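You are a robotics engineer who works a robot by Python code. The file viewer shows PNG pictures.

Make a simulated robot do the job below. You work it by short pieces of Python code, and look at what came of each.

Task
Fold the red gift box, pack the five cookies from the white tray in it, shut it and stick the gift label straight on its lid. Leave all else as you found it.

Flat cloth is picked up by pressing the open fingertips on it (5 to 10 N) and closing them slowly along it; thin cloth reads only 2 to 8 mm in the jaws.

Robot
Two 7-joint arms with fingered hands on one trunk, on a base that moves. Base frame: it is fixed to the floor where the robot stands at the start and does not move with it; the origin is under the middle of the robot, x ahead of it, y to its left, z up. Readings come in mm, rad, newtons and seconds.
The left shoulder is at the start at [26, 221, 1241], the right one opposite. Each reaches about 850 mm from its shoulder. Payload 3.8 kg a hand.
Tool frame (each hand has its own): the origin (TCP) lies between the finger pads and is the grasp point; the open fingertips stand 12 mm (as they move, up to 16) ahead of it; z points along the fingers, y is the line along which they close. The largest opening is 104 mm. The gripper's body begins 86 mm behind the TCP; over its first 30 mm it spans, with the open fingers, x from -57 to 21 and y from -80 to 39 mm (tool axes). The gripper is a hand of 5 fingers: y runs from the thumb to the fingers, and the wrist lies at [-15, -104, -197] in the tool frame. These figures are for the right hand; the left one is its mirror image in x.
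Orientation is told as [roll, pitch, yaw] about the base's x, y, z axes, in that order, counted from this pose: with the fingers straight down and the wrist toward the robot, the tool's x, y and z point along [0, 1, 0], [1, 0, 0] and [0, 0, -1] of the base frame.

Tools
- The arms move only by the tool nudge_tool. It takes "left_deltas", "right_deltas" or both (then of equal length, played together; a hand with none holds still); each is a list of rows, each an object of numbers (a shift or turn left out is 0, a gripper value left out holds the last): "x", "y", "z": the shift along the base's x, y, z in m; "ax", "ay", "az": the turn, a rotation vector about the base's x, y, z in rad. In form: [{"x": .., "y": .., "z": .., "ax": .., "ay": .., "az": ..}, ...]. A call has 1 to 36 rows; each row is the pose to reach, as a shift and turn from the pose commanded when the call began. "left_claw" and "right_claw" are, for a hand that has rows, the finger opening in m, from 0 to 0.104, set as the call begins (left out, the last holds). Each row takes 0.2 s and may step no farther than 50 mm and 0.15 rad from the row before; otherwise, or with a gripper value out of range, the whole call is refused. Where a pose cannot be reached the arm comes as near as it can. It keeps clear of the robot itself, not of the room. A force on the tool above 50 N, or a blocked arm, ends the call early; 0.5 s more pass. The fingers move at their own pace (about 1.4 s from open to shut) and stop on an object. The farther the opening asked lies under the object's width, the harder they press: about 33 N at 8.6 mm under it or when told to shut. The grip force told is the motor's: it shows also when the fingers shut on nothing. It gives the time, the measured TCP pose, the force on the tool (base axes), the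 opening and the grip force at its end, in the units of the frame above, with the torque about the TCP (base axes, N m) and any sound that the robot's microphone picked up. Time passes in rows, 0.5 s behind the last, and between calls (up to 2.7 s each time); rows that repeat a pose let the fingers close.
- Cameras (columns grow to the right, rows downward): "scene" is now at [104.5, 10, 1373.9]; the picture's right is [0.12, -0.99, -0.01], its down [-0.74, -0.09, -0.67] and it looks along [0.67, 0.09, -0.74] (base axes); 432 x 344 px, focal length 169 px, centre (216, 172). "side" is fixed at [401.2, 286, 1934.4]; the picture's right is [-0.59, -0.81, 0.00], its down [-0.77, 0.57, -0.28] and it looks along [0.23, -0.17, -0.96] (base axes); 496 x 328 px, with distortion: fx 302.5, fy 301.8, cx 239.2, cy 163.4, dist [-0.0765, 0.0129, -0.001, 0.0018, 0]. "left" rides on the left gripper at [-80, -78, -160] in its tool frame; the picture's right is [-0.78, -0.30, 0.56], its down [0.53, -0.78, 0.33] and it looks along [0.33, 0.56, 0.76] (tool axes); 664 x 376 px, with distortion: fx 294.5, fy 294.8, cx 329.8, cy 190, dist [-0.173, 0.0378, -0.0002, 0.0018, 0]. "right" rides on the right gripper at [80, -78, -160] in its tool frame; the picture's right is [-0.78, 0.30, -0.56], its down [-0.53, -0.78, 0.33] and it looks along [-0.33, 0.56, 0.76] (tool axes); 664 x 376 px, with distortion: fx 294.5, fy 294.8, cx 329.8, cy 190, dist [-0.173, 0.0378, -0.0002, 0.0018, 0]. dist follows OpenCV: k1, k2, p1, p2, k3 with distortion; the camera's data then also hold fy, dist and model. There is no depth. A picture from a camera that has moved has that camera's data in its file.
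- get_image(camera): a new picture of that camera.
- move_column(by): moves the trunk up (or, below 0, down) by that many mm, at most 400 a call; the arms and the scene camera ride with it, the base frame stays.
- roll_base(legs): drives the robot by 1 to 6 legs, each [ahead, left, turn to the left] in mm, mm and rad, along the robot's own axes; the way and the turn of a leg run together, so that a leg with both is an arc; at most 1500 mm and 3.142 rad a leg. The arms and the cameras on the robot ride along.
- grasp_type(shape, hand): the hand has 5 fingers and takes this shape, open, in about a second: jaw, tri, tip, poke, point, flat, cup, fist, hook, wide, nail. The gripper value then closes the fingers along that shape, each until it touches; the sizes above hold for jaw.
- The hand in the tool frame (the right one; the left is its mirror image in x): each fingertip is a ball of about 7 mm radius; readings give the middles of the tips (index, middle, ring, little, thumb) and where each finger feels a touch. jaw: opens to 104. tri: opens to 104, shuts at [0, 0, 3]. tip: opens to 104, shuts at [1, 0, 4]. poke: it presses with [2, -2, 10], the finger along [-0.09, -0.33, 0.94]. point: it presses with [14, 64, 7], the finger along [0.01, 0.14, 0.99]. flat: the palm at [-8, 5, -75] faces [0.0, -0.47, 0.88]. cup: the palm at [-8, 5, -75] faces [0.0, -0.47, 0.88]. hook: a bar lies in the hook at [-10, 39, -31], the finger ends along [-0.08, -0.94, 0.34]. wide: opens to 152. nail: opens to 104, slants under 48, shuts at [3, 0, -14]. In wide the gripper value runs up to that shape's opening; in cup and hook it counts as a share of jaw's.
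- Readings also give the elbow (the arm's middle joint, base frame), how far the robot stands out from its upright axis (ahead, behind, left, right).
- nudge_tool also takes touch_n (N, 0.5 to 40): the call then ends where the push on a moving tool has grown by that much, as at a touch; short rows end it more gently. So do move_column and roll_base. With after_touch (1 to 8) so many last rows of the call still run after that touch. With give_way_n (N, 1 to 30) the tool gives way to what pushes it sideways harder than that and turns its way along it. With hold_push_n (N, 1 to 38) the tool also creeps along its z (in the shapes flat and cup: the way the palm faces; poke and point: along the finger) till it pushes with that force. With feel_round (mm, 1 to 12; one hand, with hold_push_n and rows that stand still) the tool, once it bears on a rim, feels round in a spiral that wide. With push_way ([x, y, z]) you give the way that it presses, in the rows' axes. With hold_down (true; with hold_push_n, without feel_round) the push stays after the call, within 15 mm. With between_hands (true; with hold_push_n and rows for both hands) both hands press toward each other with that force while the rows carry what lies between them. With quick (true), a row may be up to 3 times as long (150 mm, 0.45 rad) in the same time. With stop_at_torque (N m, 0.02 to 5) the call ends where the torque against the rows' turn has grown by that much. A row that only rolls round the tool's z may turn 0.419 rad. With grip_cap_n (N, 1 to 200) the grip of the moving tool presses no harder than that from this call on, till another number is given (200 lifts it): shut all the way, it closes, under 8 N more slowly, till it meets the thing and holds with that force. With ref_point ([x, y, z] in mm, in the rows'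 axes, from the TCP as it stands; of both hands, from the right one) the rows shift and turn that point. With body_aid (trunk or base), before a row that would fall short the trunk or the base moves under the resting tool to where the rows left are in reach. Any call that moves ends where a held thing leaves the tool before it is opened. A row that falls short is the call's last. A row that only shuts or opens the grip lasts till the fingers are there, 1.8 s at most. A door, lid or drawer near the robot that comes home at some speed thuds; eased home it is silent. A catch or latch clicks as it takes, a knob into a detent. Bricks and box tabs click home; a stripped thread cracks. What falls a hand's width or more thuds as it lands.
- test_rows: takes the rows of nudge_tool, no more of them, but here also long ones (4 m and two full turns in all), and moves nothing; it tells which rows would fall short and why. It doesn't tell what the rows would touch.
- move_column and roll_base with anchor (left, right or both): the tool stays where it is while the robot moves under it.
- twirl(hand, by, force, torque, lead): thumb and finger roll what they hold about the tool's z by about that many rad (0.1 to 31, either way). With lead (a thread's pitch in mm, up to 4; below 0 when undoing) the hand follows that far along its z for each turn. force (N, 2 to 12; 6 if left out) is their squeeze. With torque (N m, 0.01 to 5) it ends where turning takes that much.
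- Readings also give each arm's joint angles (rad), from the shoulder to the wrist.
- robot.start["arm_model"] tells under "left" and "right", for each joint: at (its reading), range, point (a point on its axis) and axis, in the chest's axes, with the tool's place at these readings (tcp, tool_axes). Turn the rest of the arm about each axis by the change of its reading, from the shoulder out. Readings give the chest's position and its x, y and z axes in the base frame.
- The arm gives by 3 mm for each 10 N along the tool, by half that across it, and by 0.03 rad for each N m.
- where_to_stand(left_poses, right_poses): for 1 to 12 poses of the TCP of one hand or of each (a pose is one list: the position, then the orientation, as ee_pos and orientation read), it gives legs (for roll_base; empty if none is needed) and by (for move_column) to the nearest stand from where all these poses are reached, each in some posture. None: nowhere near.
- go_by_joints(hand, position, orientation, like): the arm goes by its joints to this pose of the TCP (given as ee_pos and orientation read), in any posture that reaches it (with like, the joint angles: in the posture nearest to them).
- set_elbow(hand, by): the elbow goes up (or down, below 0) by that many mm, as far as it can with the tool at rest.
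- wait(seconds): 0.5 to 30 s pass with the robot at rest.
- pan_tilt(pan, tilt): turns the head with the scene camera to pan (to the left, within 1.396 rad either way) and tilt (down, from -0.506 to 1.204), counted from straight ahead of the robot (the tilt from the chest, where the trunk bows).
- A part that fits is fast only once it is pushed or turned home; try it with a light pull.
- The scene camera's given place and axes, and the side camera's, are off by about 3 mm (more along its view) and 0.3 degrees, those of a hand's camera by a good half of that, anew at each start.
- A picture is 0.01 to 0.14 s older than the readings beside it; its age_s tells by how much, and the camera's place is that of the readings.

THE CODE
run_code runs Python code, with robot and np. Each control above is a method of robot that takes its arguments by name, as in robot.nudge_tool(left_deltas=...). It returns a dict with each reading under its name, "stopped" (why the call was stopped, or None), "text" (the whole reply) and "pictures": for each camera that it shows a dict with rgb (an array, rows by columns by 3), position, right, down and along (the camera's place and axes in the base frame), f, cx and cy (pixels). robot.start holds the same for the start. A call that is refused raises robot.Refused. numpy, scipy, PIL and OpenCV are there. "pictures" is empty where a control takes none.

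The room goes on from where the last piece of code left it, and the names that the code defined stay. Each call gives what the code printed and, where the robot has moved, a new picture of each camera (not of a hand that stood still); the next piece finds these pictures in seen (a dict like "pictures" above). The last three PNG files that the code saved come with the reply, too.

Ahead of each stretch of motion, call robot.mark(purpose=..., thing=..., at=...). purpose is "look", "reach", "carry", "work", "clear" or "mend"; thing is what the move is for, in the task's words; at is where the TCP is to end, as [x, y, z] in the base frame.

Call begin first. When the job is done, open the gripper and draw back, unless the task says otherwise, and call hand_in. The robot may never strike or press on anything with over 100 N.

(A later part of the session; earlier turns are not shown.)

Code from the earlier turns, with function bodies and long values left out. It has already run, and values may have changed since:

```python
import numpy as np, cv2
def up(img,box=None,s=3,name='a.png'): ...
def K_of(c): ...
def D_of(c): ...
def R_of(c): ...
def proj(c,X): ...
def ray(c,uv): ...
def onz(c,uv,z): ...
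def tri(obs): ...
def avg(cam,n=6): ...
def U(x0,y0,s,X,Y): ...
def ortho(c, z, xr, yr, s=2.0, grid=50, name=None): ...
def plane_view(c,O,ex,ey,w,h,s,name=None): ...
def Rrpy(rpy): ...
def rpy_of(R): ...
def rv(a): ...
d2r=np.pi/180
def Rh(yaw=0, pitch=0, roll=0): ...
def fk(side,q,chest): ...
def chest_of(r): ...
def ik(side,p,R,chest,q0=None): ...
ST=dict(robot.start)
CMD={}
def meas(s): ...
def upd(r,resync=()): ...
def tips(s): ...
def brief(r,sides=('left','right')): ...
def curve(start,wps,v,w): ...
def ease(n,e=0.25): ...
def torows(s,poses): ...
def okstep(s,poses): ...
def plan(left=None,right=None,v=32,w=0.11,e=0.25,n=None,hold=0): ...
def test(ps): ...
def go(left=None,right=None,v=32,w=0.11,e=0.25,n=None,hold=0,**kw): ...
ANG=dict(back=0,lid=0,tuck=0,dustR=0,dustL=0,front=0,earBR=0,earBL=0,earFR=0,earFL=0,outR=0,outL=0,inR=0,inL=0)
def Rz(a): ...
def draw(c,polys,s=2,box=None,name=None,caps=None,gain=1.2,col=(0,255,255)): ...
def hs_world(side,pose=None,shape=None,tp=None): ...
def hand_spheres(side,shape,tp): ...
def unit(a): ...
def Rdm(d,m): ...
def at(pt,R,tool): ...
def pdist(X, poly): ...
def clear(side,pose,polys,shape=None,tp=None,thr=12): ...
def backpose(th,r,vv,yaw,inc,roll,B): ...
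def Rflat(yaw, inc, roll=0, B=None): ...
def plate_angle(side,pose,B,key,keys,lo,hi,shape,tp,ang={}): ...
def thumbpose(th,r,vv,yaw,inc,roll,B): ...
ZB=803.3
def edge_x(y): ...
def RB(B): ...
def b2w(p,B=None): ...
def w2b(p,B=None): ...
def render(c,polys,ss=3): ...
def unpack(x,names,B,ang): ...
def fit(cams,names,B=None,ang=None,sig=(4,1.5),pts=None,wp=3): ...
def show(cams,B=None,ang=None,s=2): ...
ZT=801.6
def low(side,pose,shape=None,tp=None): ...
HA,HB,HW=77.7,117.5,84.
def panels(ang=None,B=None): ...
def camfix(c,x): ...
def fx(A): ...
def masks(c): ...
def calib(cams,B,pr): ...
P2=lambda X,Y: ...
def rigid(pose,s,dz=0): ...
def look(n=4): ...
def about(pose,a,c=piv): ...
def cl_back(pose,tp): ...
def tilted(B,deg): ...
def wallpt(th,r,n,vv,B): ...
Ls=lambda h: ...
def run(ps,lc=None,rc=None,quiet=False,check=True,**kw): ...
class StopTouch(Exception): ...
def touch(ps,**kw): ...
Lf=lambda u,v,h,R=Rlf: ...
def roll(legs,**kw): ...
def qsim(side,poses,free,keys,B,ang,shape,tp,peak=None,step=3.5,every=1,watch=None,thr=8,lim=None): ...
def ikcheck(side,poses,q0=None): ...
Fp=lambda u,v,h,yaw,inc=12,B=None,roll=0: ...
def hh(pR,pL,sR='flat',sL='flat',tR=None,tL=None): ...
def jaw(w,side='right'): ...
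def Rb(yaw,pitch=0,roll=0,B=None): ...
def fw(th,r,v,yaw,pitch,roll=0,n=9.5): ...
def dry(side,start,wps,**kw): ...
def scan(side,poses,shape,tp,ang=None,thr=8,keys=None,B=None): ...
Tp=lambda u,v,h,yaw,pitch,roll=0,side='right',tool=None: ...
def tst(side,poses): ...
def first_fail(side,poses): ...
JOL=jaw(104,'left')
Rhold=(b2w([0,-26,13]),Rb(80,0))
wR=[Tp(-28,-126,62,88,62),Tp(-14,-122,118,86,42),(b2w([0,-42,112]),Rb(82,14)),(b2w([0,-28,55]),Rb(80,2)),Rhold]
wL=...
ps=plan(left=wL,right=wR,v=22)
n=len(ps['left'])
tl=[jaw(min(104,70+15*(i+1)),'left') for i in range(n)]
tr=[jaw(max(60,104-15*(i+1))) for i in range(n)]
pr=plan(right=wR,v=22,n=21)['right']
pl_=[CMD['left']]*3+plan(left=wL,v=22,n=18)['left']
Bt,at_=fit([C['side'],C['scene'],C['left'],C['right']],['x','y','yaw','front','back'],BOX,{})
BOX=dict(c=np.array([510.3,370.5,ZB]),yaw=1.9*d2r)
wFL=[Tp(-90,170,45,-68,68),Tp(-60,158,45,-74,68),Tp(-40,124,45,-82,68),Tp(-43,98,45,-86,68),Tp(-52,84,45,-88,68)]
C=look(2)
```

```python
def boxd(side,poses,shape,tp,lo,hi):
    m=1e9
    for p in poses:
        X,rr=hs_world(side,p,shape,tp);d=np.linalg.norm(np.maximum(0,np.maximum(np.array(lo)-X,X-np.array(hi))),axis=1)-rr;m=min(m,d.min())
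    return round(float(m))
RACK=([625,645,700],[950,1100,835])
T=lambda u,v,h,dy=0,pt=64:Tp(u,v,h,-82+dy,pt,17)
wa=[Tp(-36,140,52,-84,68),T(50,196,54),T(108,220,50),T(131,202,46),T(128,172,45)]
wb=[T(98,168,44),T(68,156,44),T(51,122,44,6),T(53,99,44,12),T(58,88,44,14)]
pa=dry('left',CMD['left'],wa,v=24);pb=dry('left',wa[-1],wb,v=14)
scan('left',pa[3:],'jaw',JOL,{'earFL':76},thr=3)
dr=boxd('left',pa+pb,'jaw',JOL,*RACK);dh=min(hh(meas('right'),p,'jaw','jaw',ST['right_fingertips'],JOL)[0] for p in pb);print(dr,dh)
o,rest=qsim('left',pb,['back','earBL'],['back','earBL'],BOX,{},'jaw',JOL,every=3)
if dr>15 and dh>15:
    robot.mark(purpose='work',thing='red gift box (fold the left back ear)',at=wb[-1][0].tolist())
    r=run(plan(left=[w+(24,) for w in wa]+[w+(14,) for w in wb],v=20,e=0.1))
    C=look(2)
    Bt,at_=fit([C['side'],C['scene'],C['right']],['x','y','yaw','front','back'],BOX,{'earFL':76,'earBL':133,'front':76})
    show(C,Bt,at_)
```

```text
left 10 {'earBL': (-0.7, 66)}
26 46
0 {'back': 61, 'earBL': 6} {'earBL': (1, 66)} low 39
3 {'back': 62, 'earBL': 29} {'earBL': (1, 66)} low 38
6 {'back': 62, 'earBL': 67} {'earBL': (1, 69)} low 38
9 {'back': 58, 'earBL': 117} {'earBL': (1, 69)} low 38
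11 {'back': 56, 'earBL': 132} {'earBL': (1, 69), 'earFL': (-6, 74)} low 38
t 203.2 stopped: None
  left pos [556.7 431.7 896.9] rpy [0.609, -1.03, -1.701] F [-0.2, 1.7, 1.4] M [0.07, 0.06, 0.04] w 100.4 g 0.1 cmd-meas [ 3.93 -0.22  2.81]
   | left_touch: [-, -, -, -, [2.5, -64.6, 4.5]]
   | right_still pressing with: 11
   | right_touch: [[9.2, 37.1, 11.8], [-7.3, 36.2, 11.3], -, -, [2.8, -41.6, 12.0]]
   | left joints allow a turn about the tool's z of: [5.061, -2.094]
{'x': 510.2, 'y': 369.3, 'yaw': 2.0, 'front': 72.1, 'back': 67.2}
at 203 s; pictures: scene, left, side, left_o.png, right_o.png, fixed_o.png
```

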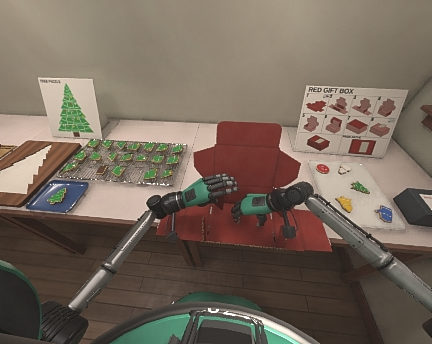

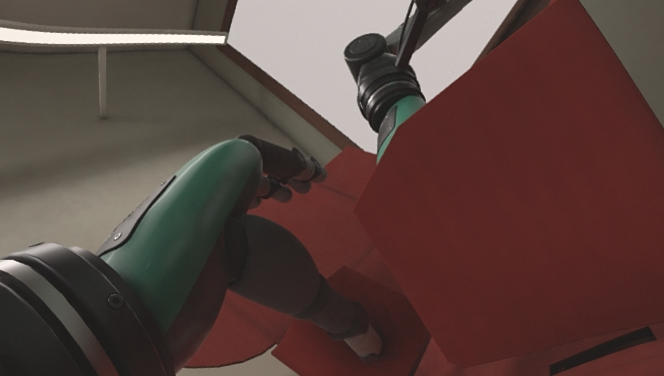

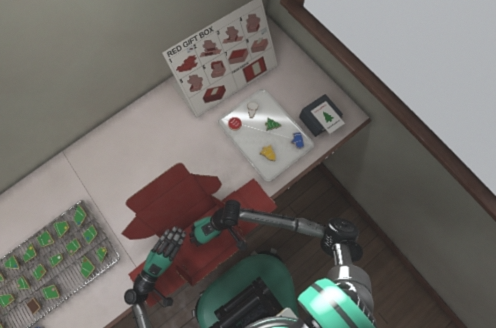

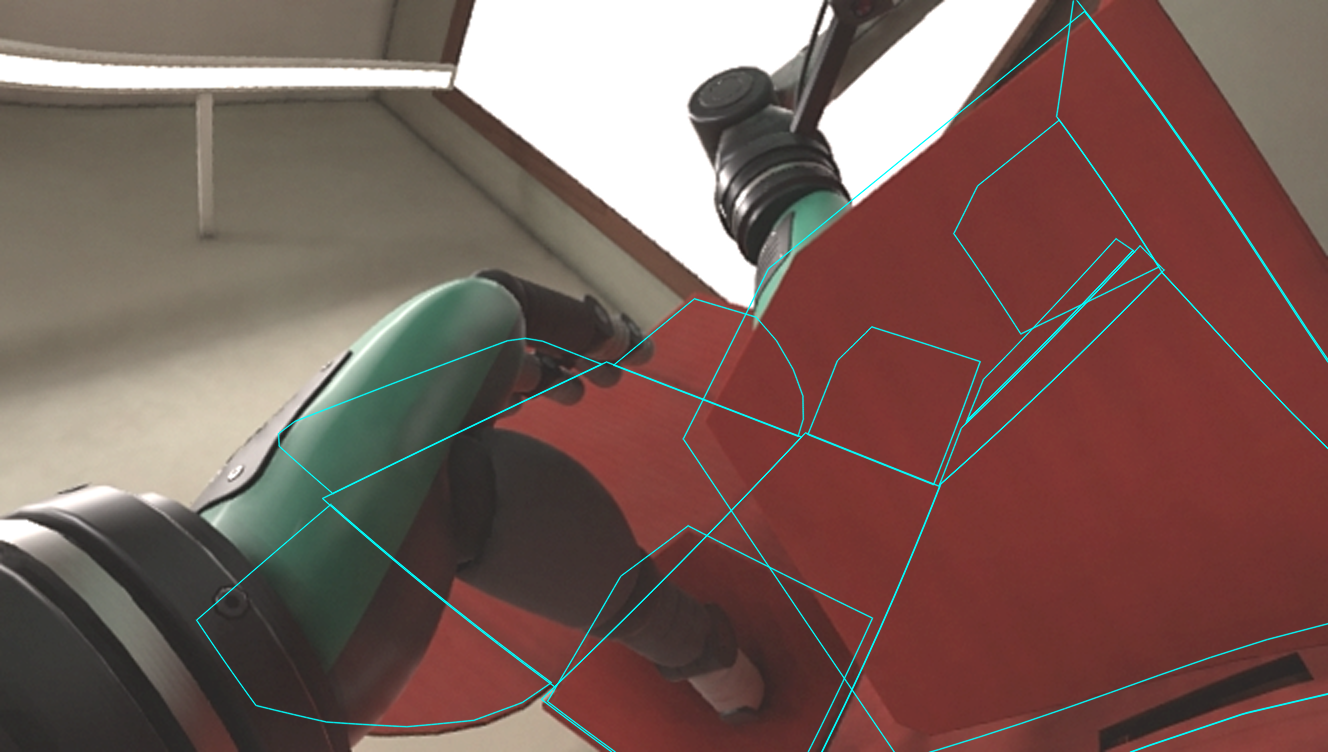

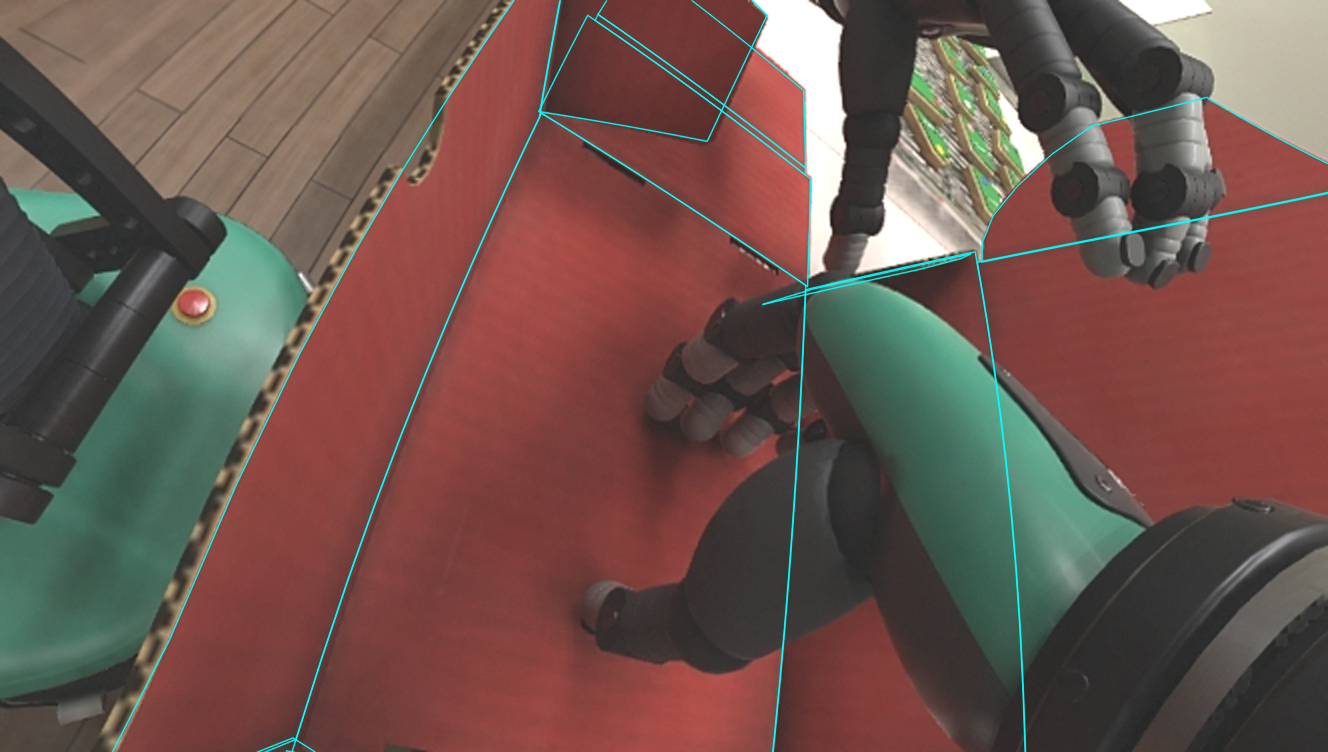

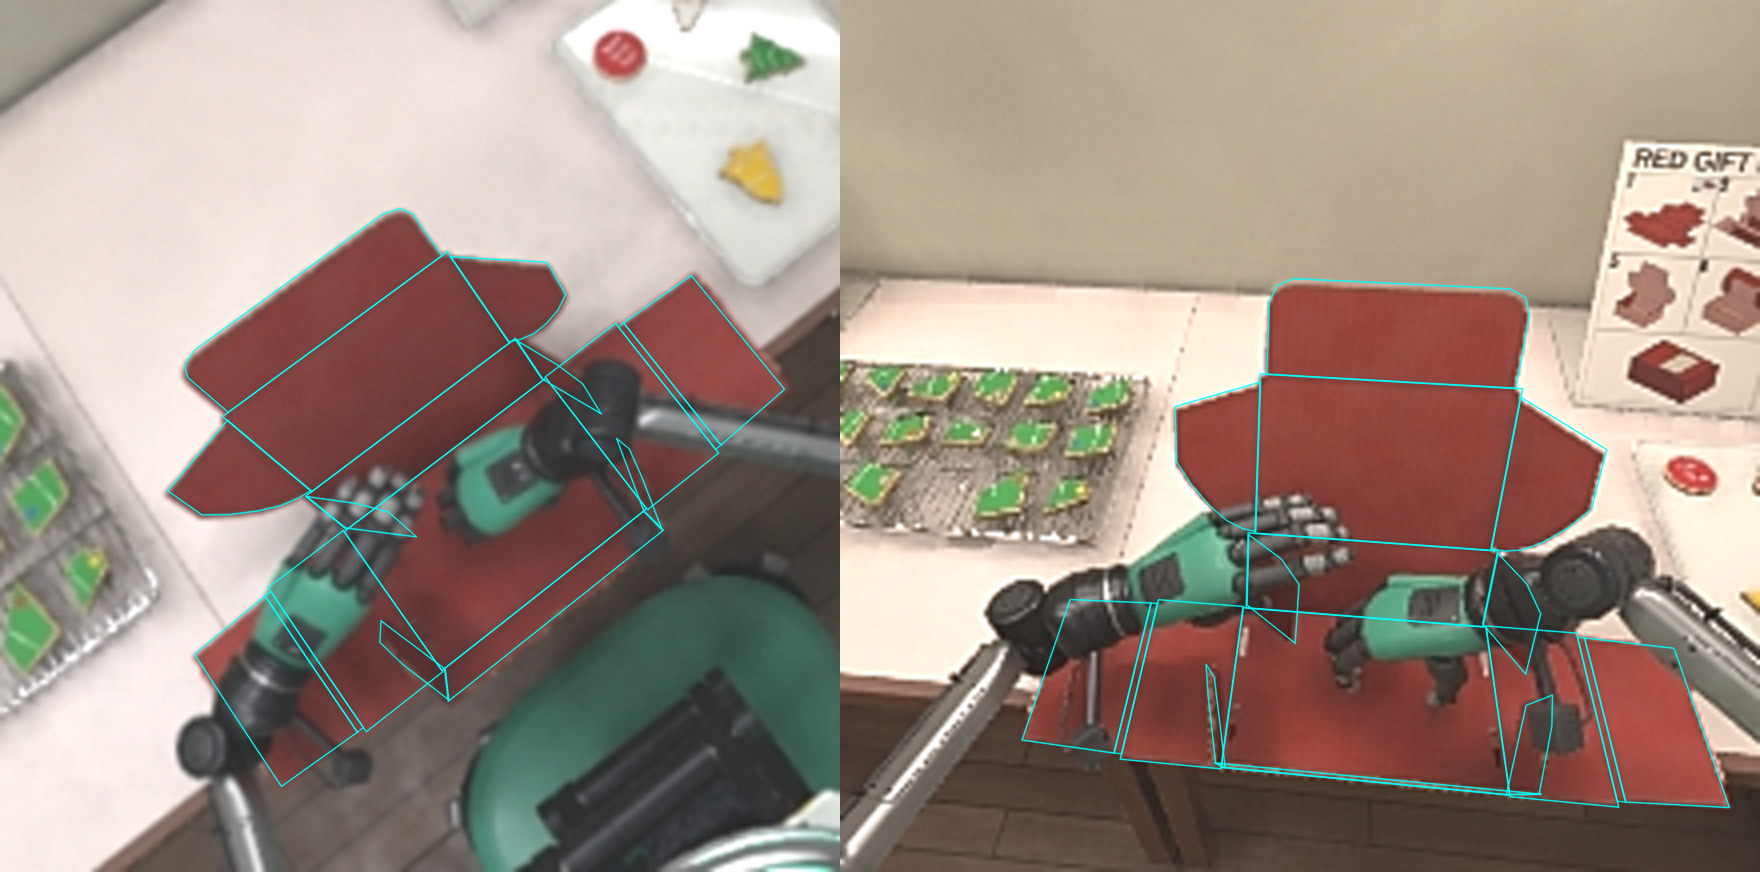

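```python
BOX=dict(c=np.array([510.2,369.6,ZB]),yaw=2.0*d2r);ANG.update(front=72,back=64,earFL=76,earBL=74)
def tabd(side,poses,shape,tp):
    m=1e9
    for p in poses:
        X,rr=hs_world(side,p,shape,tp);ex=467-0.031*(X[:,1]-400)
        d=np.hypot(np.maximum(0,ex-X[:,0]),np.maximum(0,X[:,2]-ZT))-rr;m=min(m,d.min())
    return round(float(m),1)
Pol=lambda u,R_,ph,yaw,pitch,s=1:Tp(u,s*(HB+R_*np.cos(ph*d2r)),R_*np.sin(ph*d2r),-s*yaw,pitch)
wa=[Tp(36,150,56,-72,64,12),Tp(-30,260,52,-68,68,4),Tp(-70,318,14,-65,74),Tp(-68,312,-26,-65,76),Tp(-56,268,-28,-65,77)]
wb=[Pol(-55,149,0,65,77),Pol(-44,144,14,67,76),Pol(-32,135,35,70,73),Pol(-24,128,60,74,68),Pol(-20,127,85,78,62),Pol(-20,128,108,80,56)]
pa=dry('left',CMD['left'],wa,v=26);pb=dry('left',wa[-1],wb,v=18)
print(len(pa),len(pb),tst('left',(pa+pb)[:36]),tabd('left',pa+pb,'jaw',JOL),boxd('left',pa+pb,'jaw',JOL,*RACK))
scan('left',pa[3:],'jaw',JOL,thr=6);ikcheck('left',wa+wb)
print([hh(meas('right'),p,'jaw','jaw',ST['right_fingertips'],JOL)[0] for p in pb])
o,rest=qsim('left',[wa[-1]]+pb,['outL','inL'],['outL','inL','brL'],BOX,{},'jaw',JOL,every=2);print(rest)
```

```text
17 20 ok 6.4 111
   left 13 {'inL': (3.8, 65)}
[(0.0, 0.66, 1), (0.0, 0.51, 5), (0.0, 0.3, 5), (0.0, 0.22, 5), (0.0, 0.29, 5), (0.0, 0.34, 5), (0.0, 0.41, 5), (0.0, 0.53, 5), (0.0, 0.67, 1), (0.0, 0.59, 3), (0.0, 0.56, 3)]
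[206, 208, 210, 211, 211, 210, 203, 192, 182, 172, 160, 149, 138, 126, 114, 102, 90, 80, 72, 66]
0 {'outL': 0, 'inL': 0} {'inL': (4, 65)} low 25
2 {'outL': 3, 'inL': 3} {'inL': (1, 65)} low 41
4 {'outL': 8, 'inL': 9} {'inL': (1, 65)} low 57
6 {'outL': 16, 'inL': 17} {'inL': (1, 65)} low 38
8 {'outL': 28, 'inL': 22} {'inL': (1, 69)} low 67
10 {'outL': 40, 'inL': 30} {'inL': (1, 69)} low 80
12 {'outL': 52, 'inL': 41} {'inL': (1, 69)} low 106
14 {'outL': 56, 'inL': 66} {'inL': (1, 69)} low 118
16 {'outL': 52, 'inL': 90} {'inL': (1, 69)} low 121
18 {'outL': 34, 'inL': 55} {} low 119
20 {'outL': 34, 'inL': 55} {} low 116
{'outL': np.float64(34.07504245464282), 'inL': np.float64(55.414220705389454)}
at 203 s; pictures: scene, side
```

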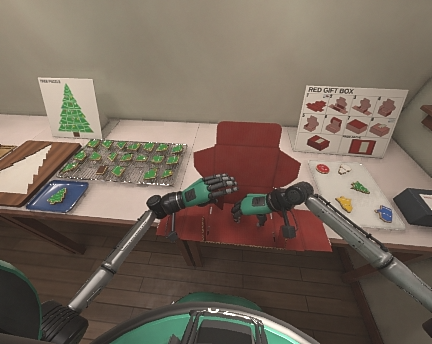

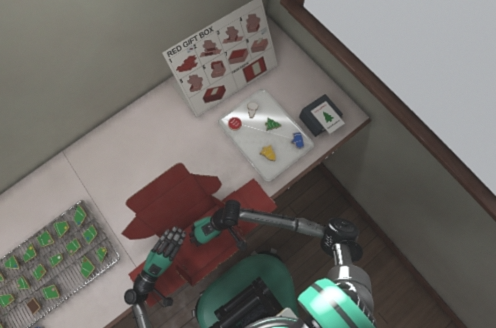

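```python
wb=[Pol(-55,149,0,65,77),Pol(-44,138,14,67,76),Pol(-32,120,35,70,73),Pol(-24,108,60,74,68),Pol(-20,107,82,78,62),Pol(-20,113,96,80,58),Pol(-20,120,105,80,56)]
pb=dry('left',wa[-1],wb,v=18)
print(len(pb),tst('left',(pa+pb)[:36]),tabd('left',pa+pb,'jaw',JOL))
o,rest=qsim('left',[wa[-1]]+pb,['outL','inL'],['outL','inL','brL'],BOX,{},'jaw',JOL,every=2);print(rest)
```

```text
18 ok 6.5
0 {'outL': 0, 'inL': 0} {'inL': (4, 65)} low 25
2 {'outL': 3, 'inL': 3} {'inL': (1, 65)} low 42
4 {'outL': 9, 'inL': 9} {'inL': (1, 65)} low 59
6 {'outL': 17, 'inL': 18} {'inL': (1, 63)} low 39
8 {'outL': 33, 'inL': 19} {'inL': (1, 69)} low 62
10 {'outL': 51, 'inL': 22} {'inL': (1, 69)} low 73
12 {'outL': 69, 'inL': 23} {'brL': (8, 69), 'inL': (1, 69)} low 93
14 {'outL': 84, 'inL': 33} {'inL': (1, 69)} low 102
16 {'outL': 73, 'inL': 83} {'inL': (1, 69)} low 107
18 {'outL': 70, 'inL': 90} {'inL': (1, 69)} low 110
{'outL': np.float64(51.957382833823566), 'inL': np.float64(53.99317193450329)}
at 203 s; pictures: scene, side
```

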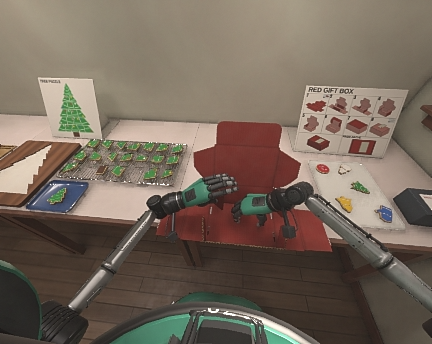

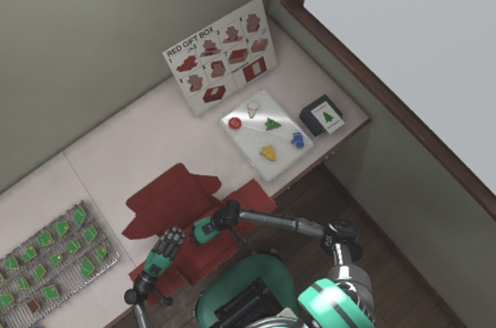

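```python
robot.mark(purpose='reach',thing='red gift box (left side flap)',at=wa[-1][0].tolist())
r=run({'left':pa})
C=look(2)
Bt,at_=fit([C['side'],C['scene'],C['right']],['x','y','yaw','front','back','earBL'],BOX,{})
show(C,Bt,at_);print(w2b(tips('left'),Bt)[4].round(1))
```

```text
t 207.4 stopped: None
  left pos [447.9 626.5 831.5] rpy [-0.002, -1.339, -1.101] F [-0.3, 0.0, 0.1] M [-0.01, -0.01, 0.02] w 101.6 g 0.0 cmd-meas [ 2.22 -1.31  2.71]
   | right_still pressing with: 11
   | right_touch: [[9.5, 37.3, 12.1], [-6.9, 36.3, 12.0], -, -, [2.7, -41.7, 12.8]]
   | left joints allow a turn about the tool's z of: [1.222, -2.618]
{'x': 510.0, 'y': 368.6, 'yaw': 2.2, 'front': 72.1, 'back': 64.0, 'earBL': 70.2}
[-57.8 271.3 -30.1]
at 207 s; pictures: scene, left, side, left_o.png, right_o.png, fixed_o.png
```

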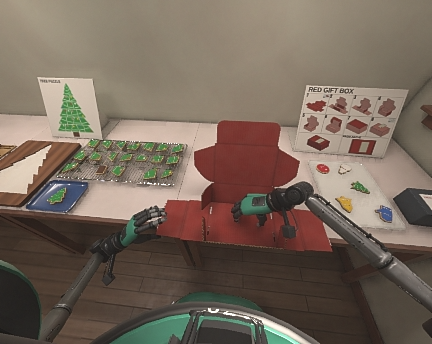

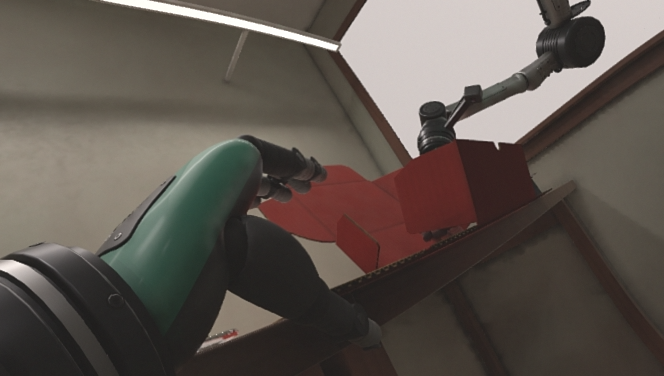

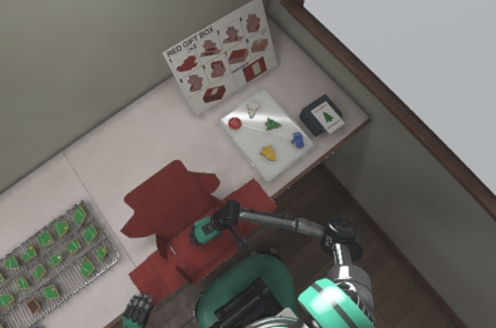

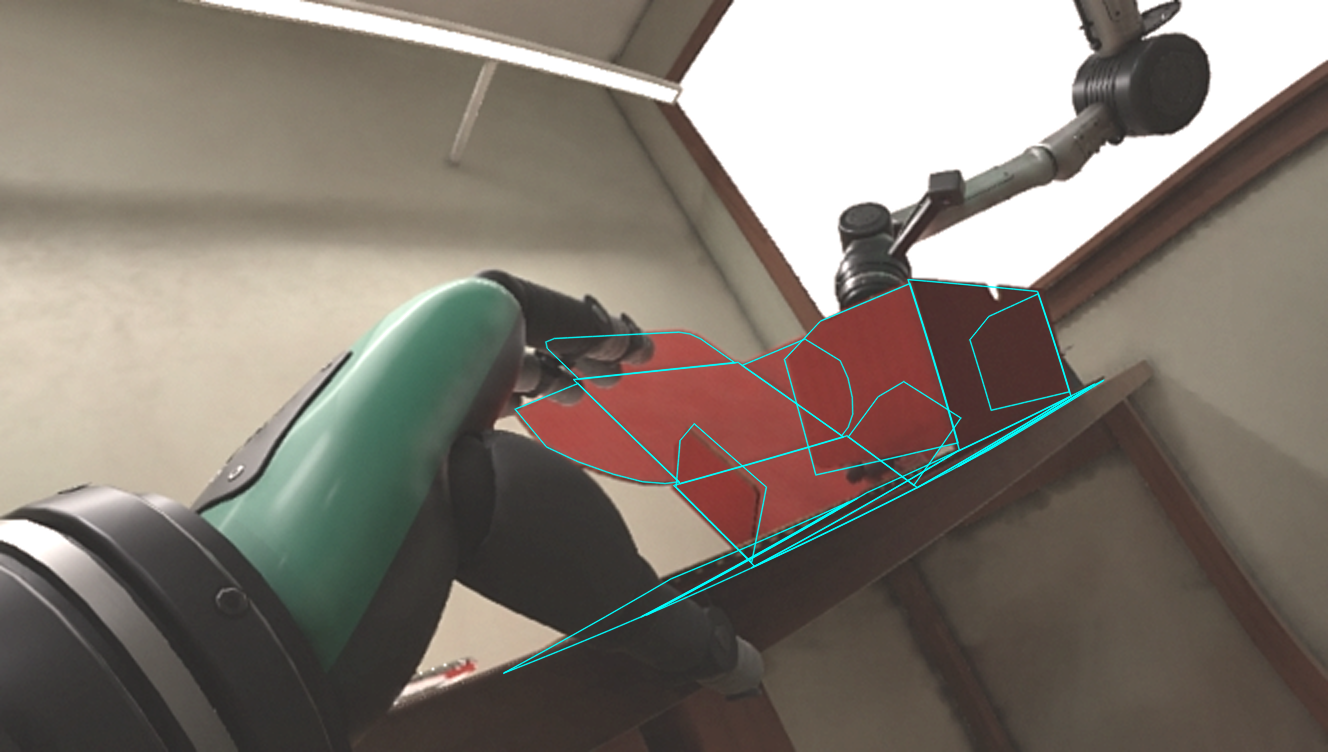

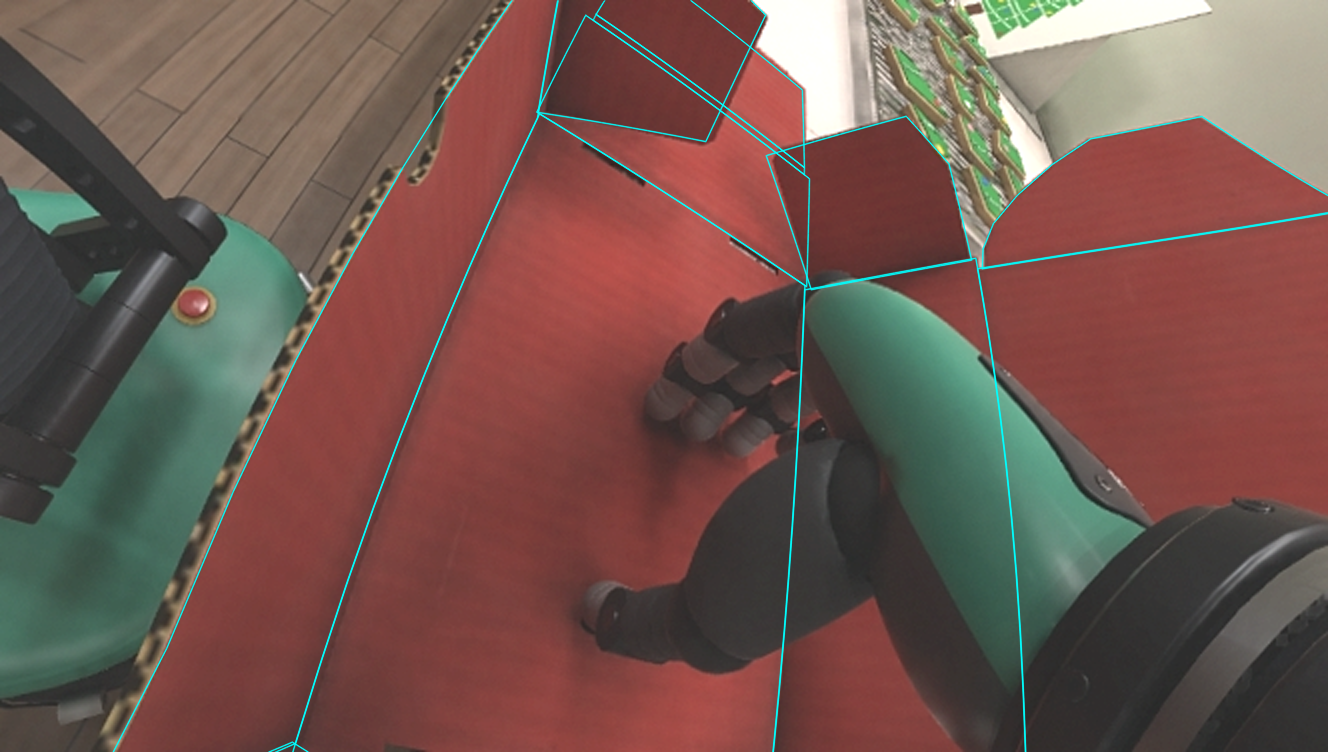

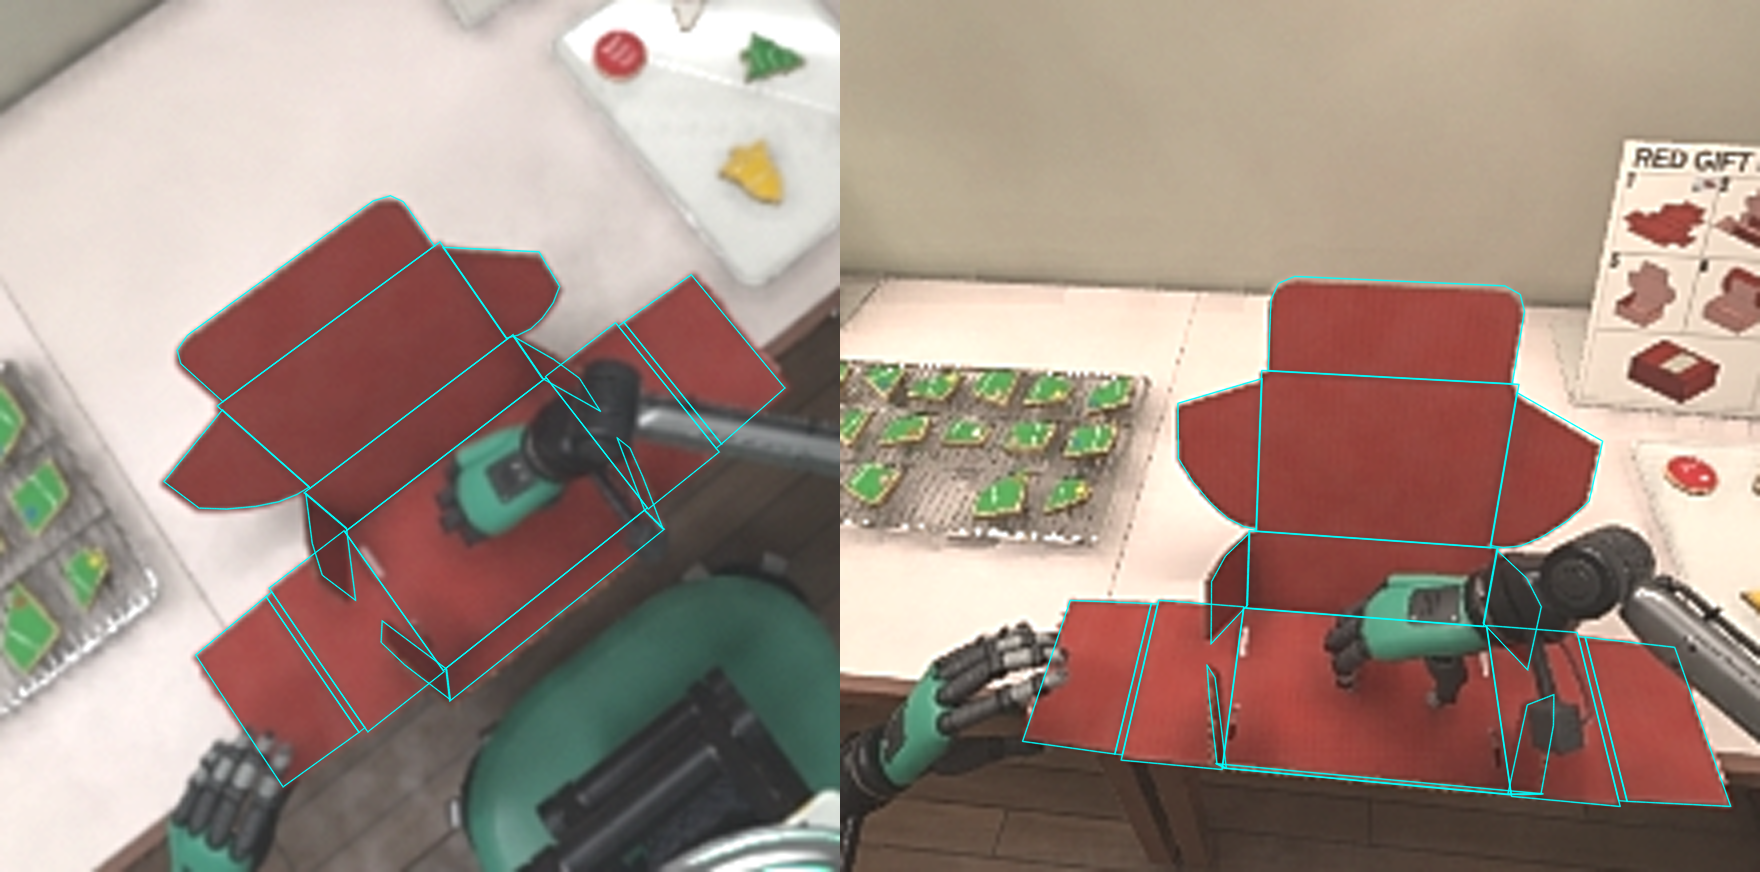

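```python
ANG.update(back=64,earBL=69)
wb=[Pol(-53,149,0,65,77),Pol(-42,138,14,67,76),Pol(-31,120,35,70,73),Pol(-24,108,60,74,68),Pol(-20,107,82,78,62),Pol(-20,112,96,80,58)]
robot.mark(purpose='work',thing='red gift box (raise the left side flap)',at=wb[-1][0].tolist())
r=run(plan(left=wb,v=15,e=0.15))
C=look(2)
Bt,at_=fit([C['side'],C['scene'],C['right']],['x','y','yaw','outL','inL','back'],BOX,{'outL':84,'inL':45,'earBL':86,'earFL':86})
show(C,Bt,at_);print(w2b(tips('left'),Bt)[4].round(1))
```

```text
t 211.6 stopped: None
  left pos [493.4 446.6 964.3] rpy [0.006, -1.007, -1.369] F [-0.8, 2.8, -0.7] M [0.17, 0.02, 0.01] w 94.4 g 0.1 cmd-meas [-0.62 -1.41  2.33]
   | left_touch: [-, -, -, -, [-1.3, -57.9, 6.7]]
   | right_still pressing with: 11
   | right_touch: [[9.3, 36.9, 11.1], [-7.1, 36.1, 11.4], -, -, [2.9, -42.3, 12.3]]
   | left joints allow a turn about the tool's z of: [2.269, -0.873]
{'x': 510.0, 'y': 369.2, 'yaw': 2.1, 'outL': 97.4, 'inL': 10.4, 'back': 60.8}
[-18.4 108.2 110.9]
at 213 s; pictures: scene, left, side, left_o.png, right_o.png, fixed_o.png
```

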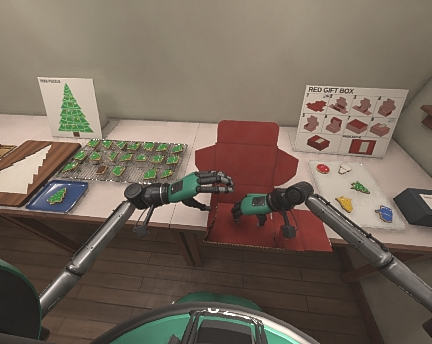

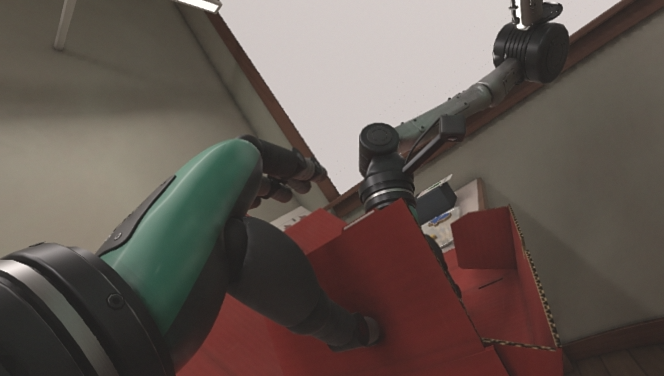

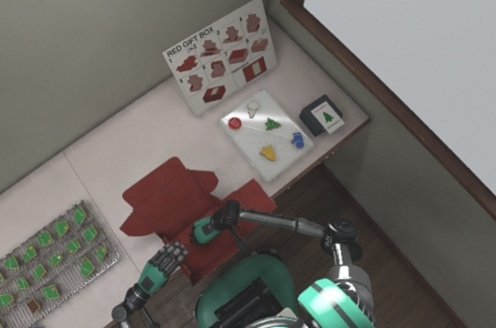

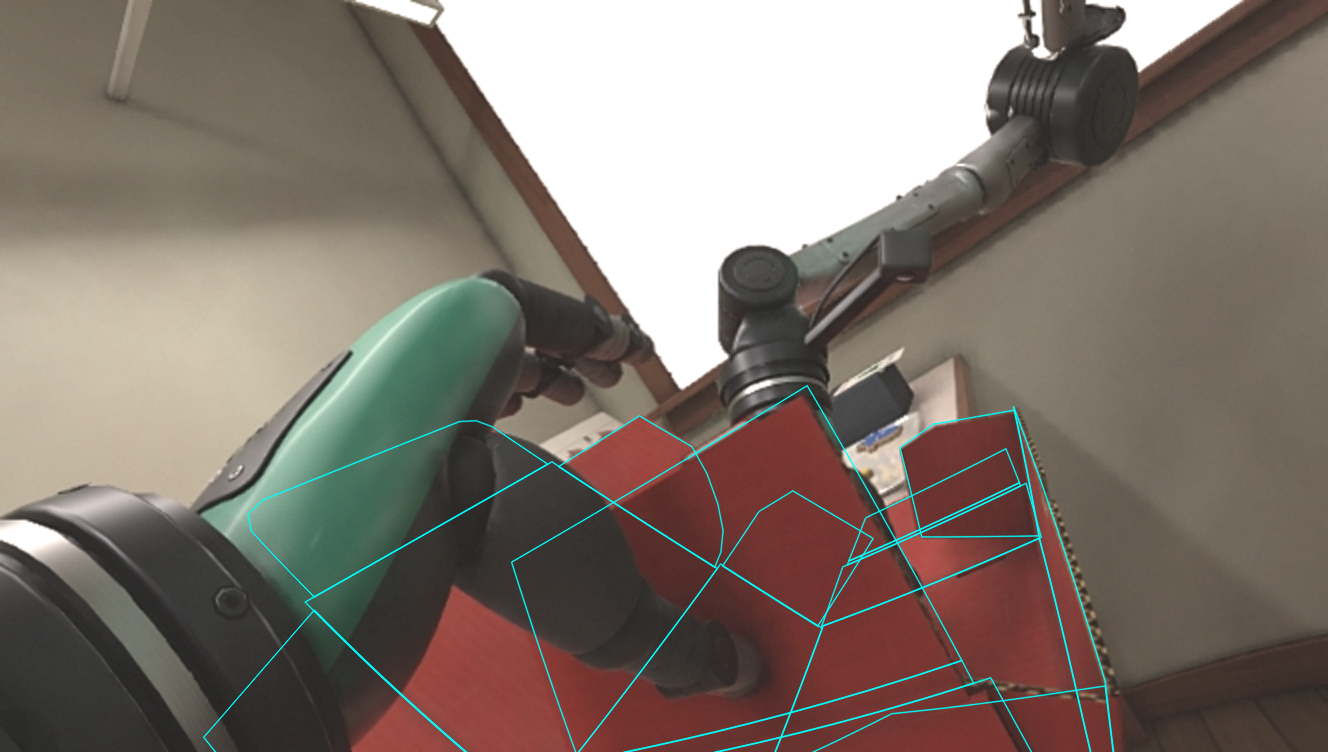

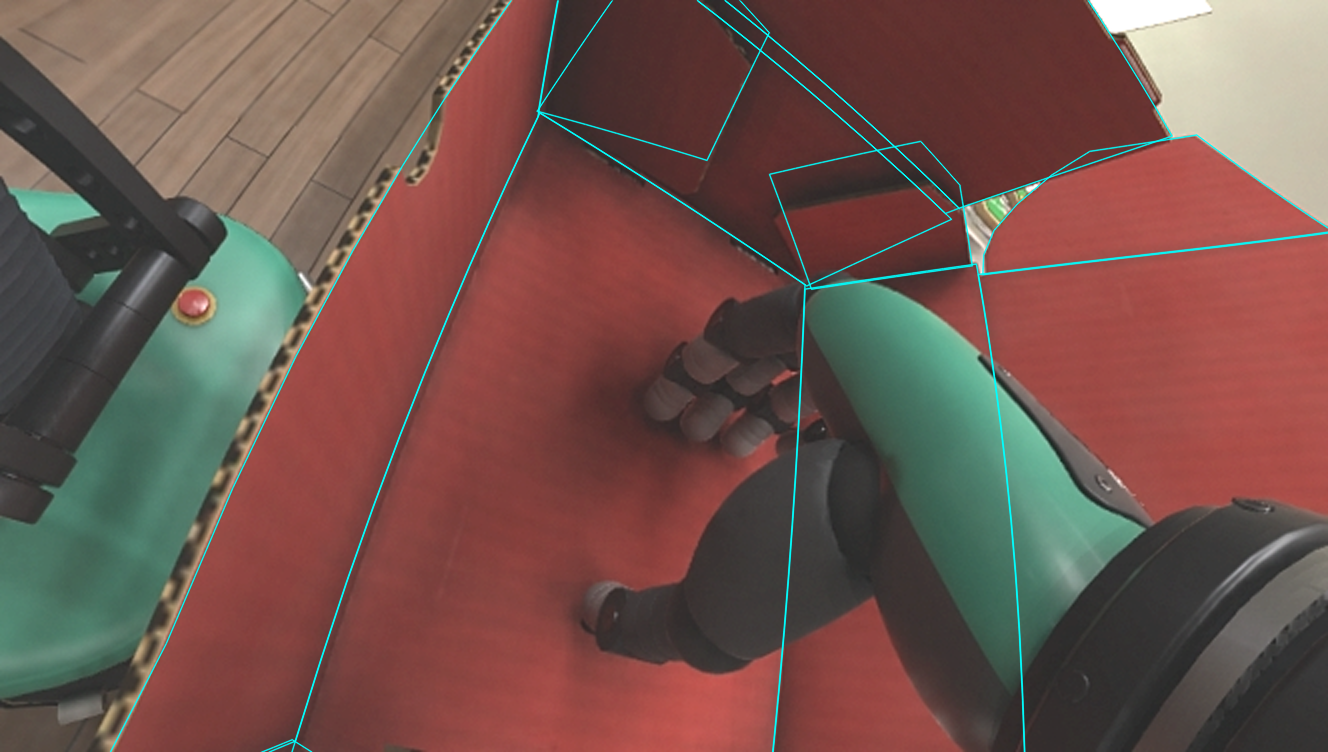

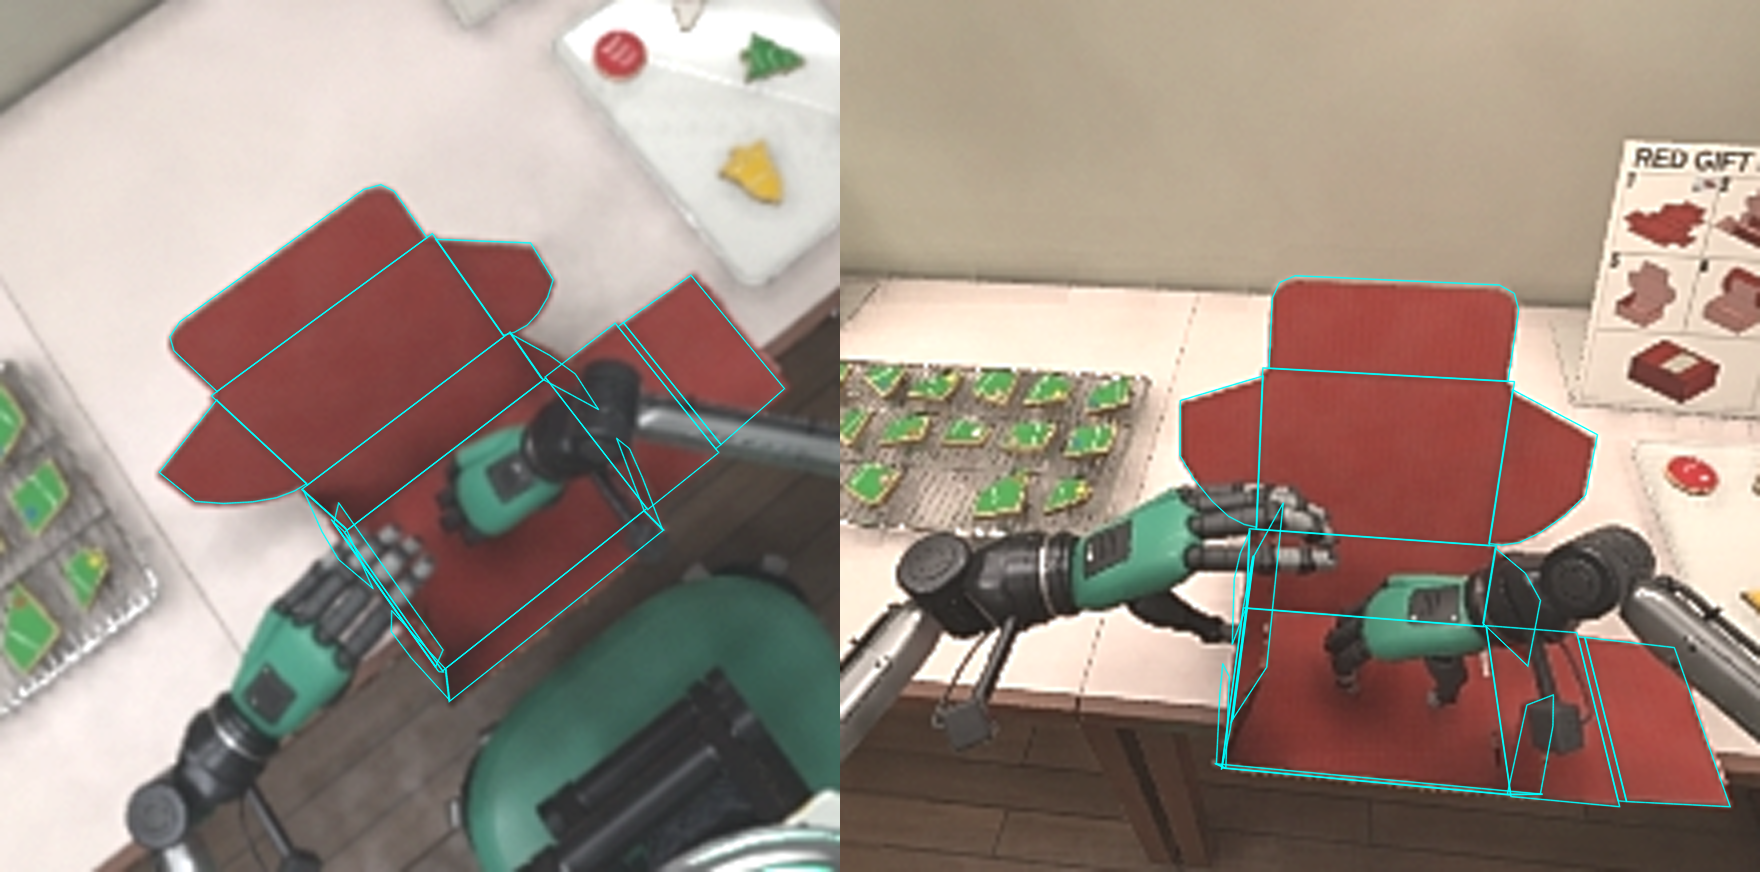

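```python
wc=[Tp(-14,97,130,-80,57),Tp(-10,78,133,-82,55),Tp(-8,60,122,-82,54)]
pc=plan(left=wc,v=9)
print([hh(meas('right'),p,'jaw','jaw',ST['right_fingertips'],JOL)[0] for p in pc['left']])
robot.mark(purpose='work',thing='red gift box (bend the left inner panel)',at=wc[-1][0].tolist())
r=run(pc)
C=look(2)
Bt,at_=fit([C['side'],C['scene'],C['right'],C['left']],['x','y','yaw','outL','inL','back','front'],BOX,{'outL':92,'inL':55,'earBL':100,'earFL':96,'back':61})
show(C,Bt,at_);print(w2b(tips('left'),Bt)[4].round(1))
```

```text
[87, 89, 87, 82, 75, 68, 60, 54, 49]
t 215.0 stopped: None
  left pos [504.  398.1 972.5] rpy [-0.004, -0.937, -1.399] F [-0.3, 1.8, 1.2] M [0.13, 0.04, 0.0] w 92.0 g 0.1 cmd-meas [ 1.95 -1.95  2.52]
   | left_touch: [-, -, -, -, [-3.3, -61.9, 9.4]]
   | right_still pressing with: 11
   | right_touch: [[8.8, 36.4, 11.2], [-6.9, 35.9, 12.5], -, -, [3.2, -41.9, 12.2]]
   | left joints allow a turn about the tool's z of: [2.618, -0.698]
{'x': 510.2, 'y': 370.1, 'yaw': 2.2, 'outL': 104.1, 'inL': 43.3, 'back': 60.6, 'front': 69.6}
[ -9.3  61.1 123.6]
at 216 s; pictures: scene, left, side, left_o.png, right_o.png, fixed_o.png
```

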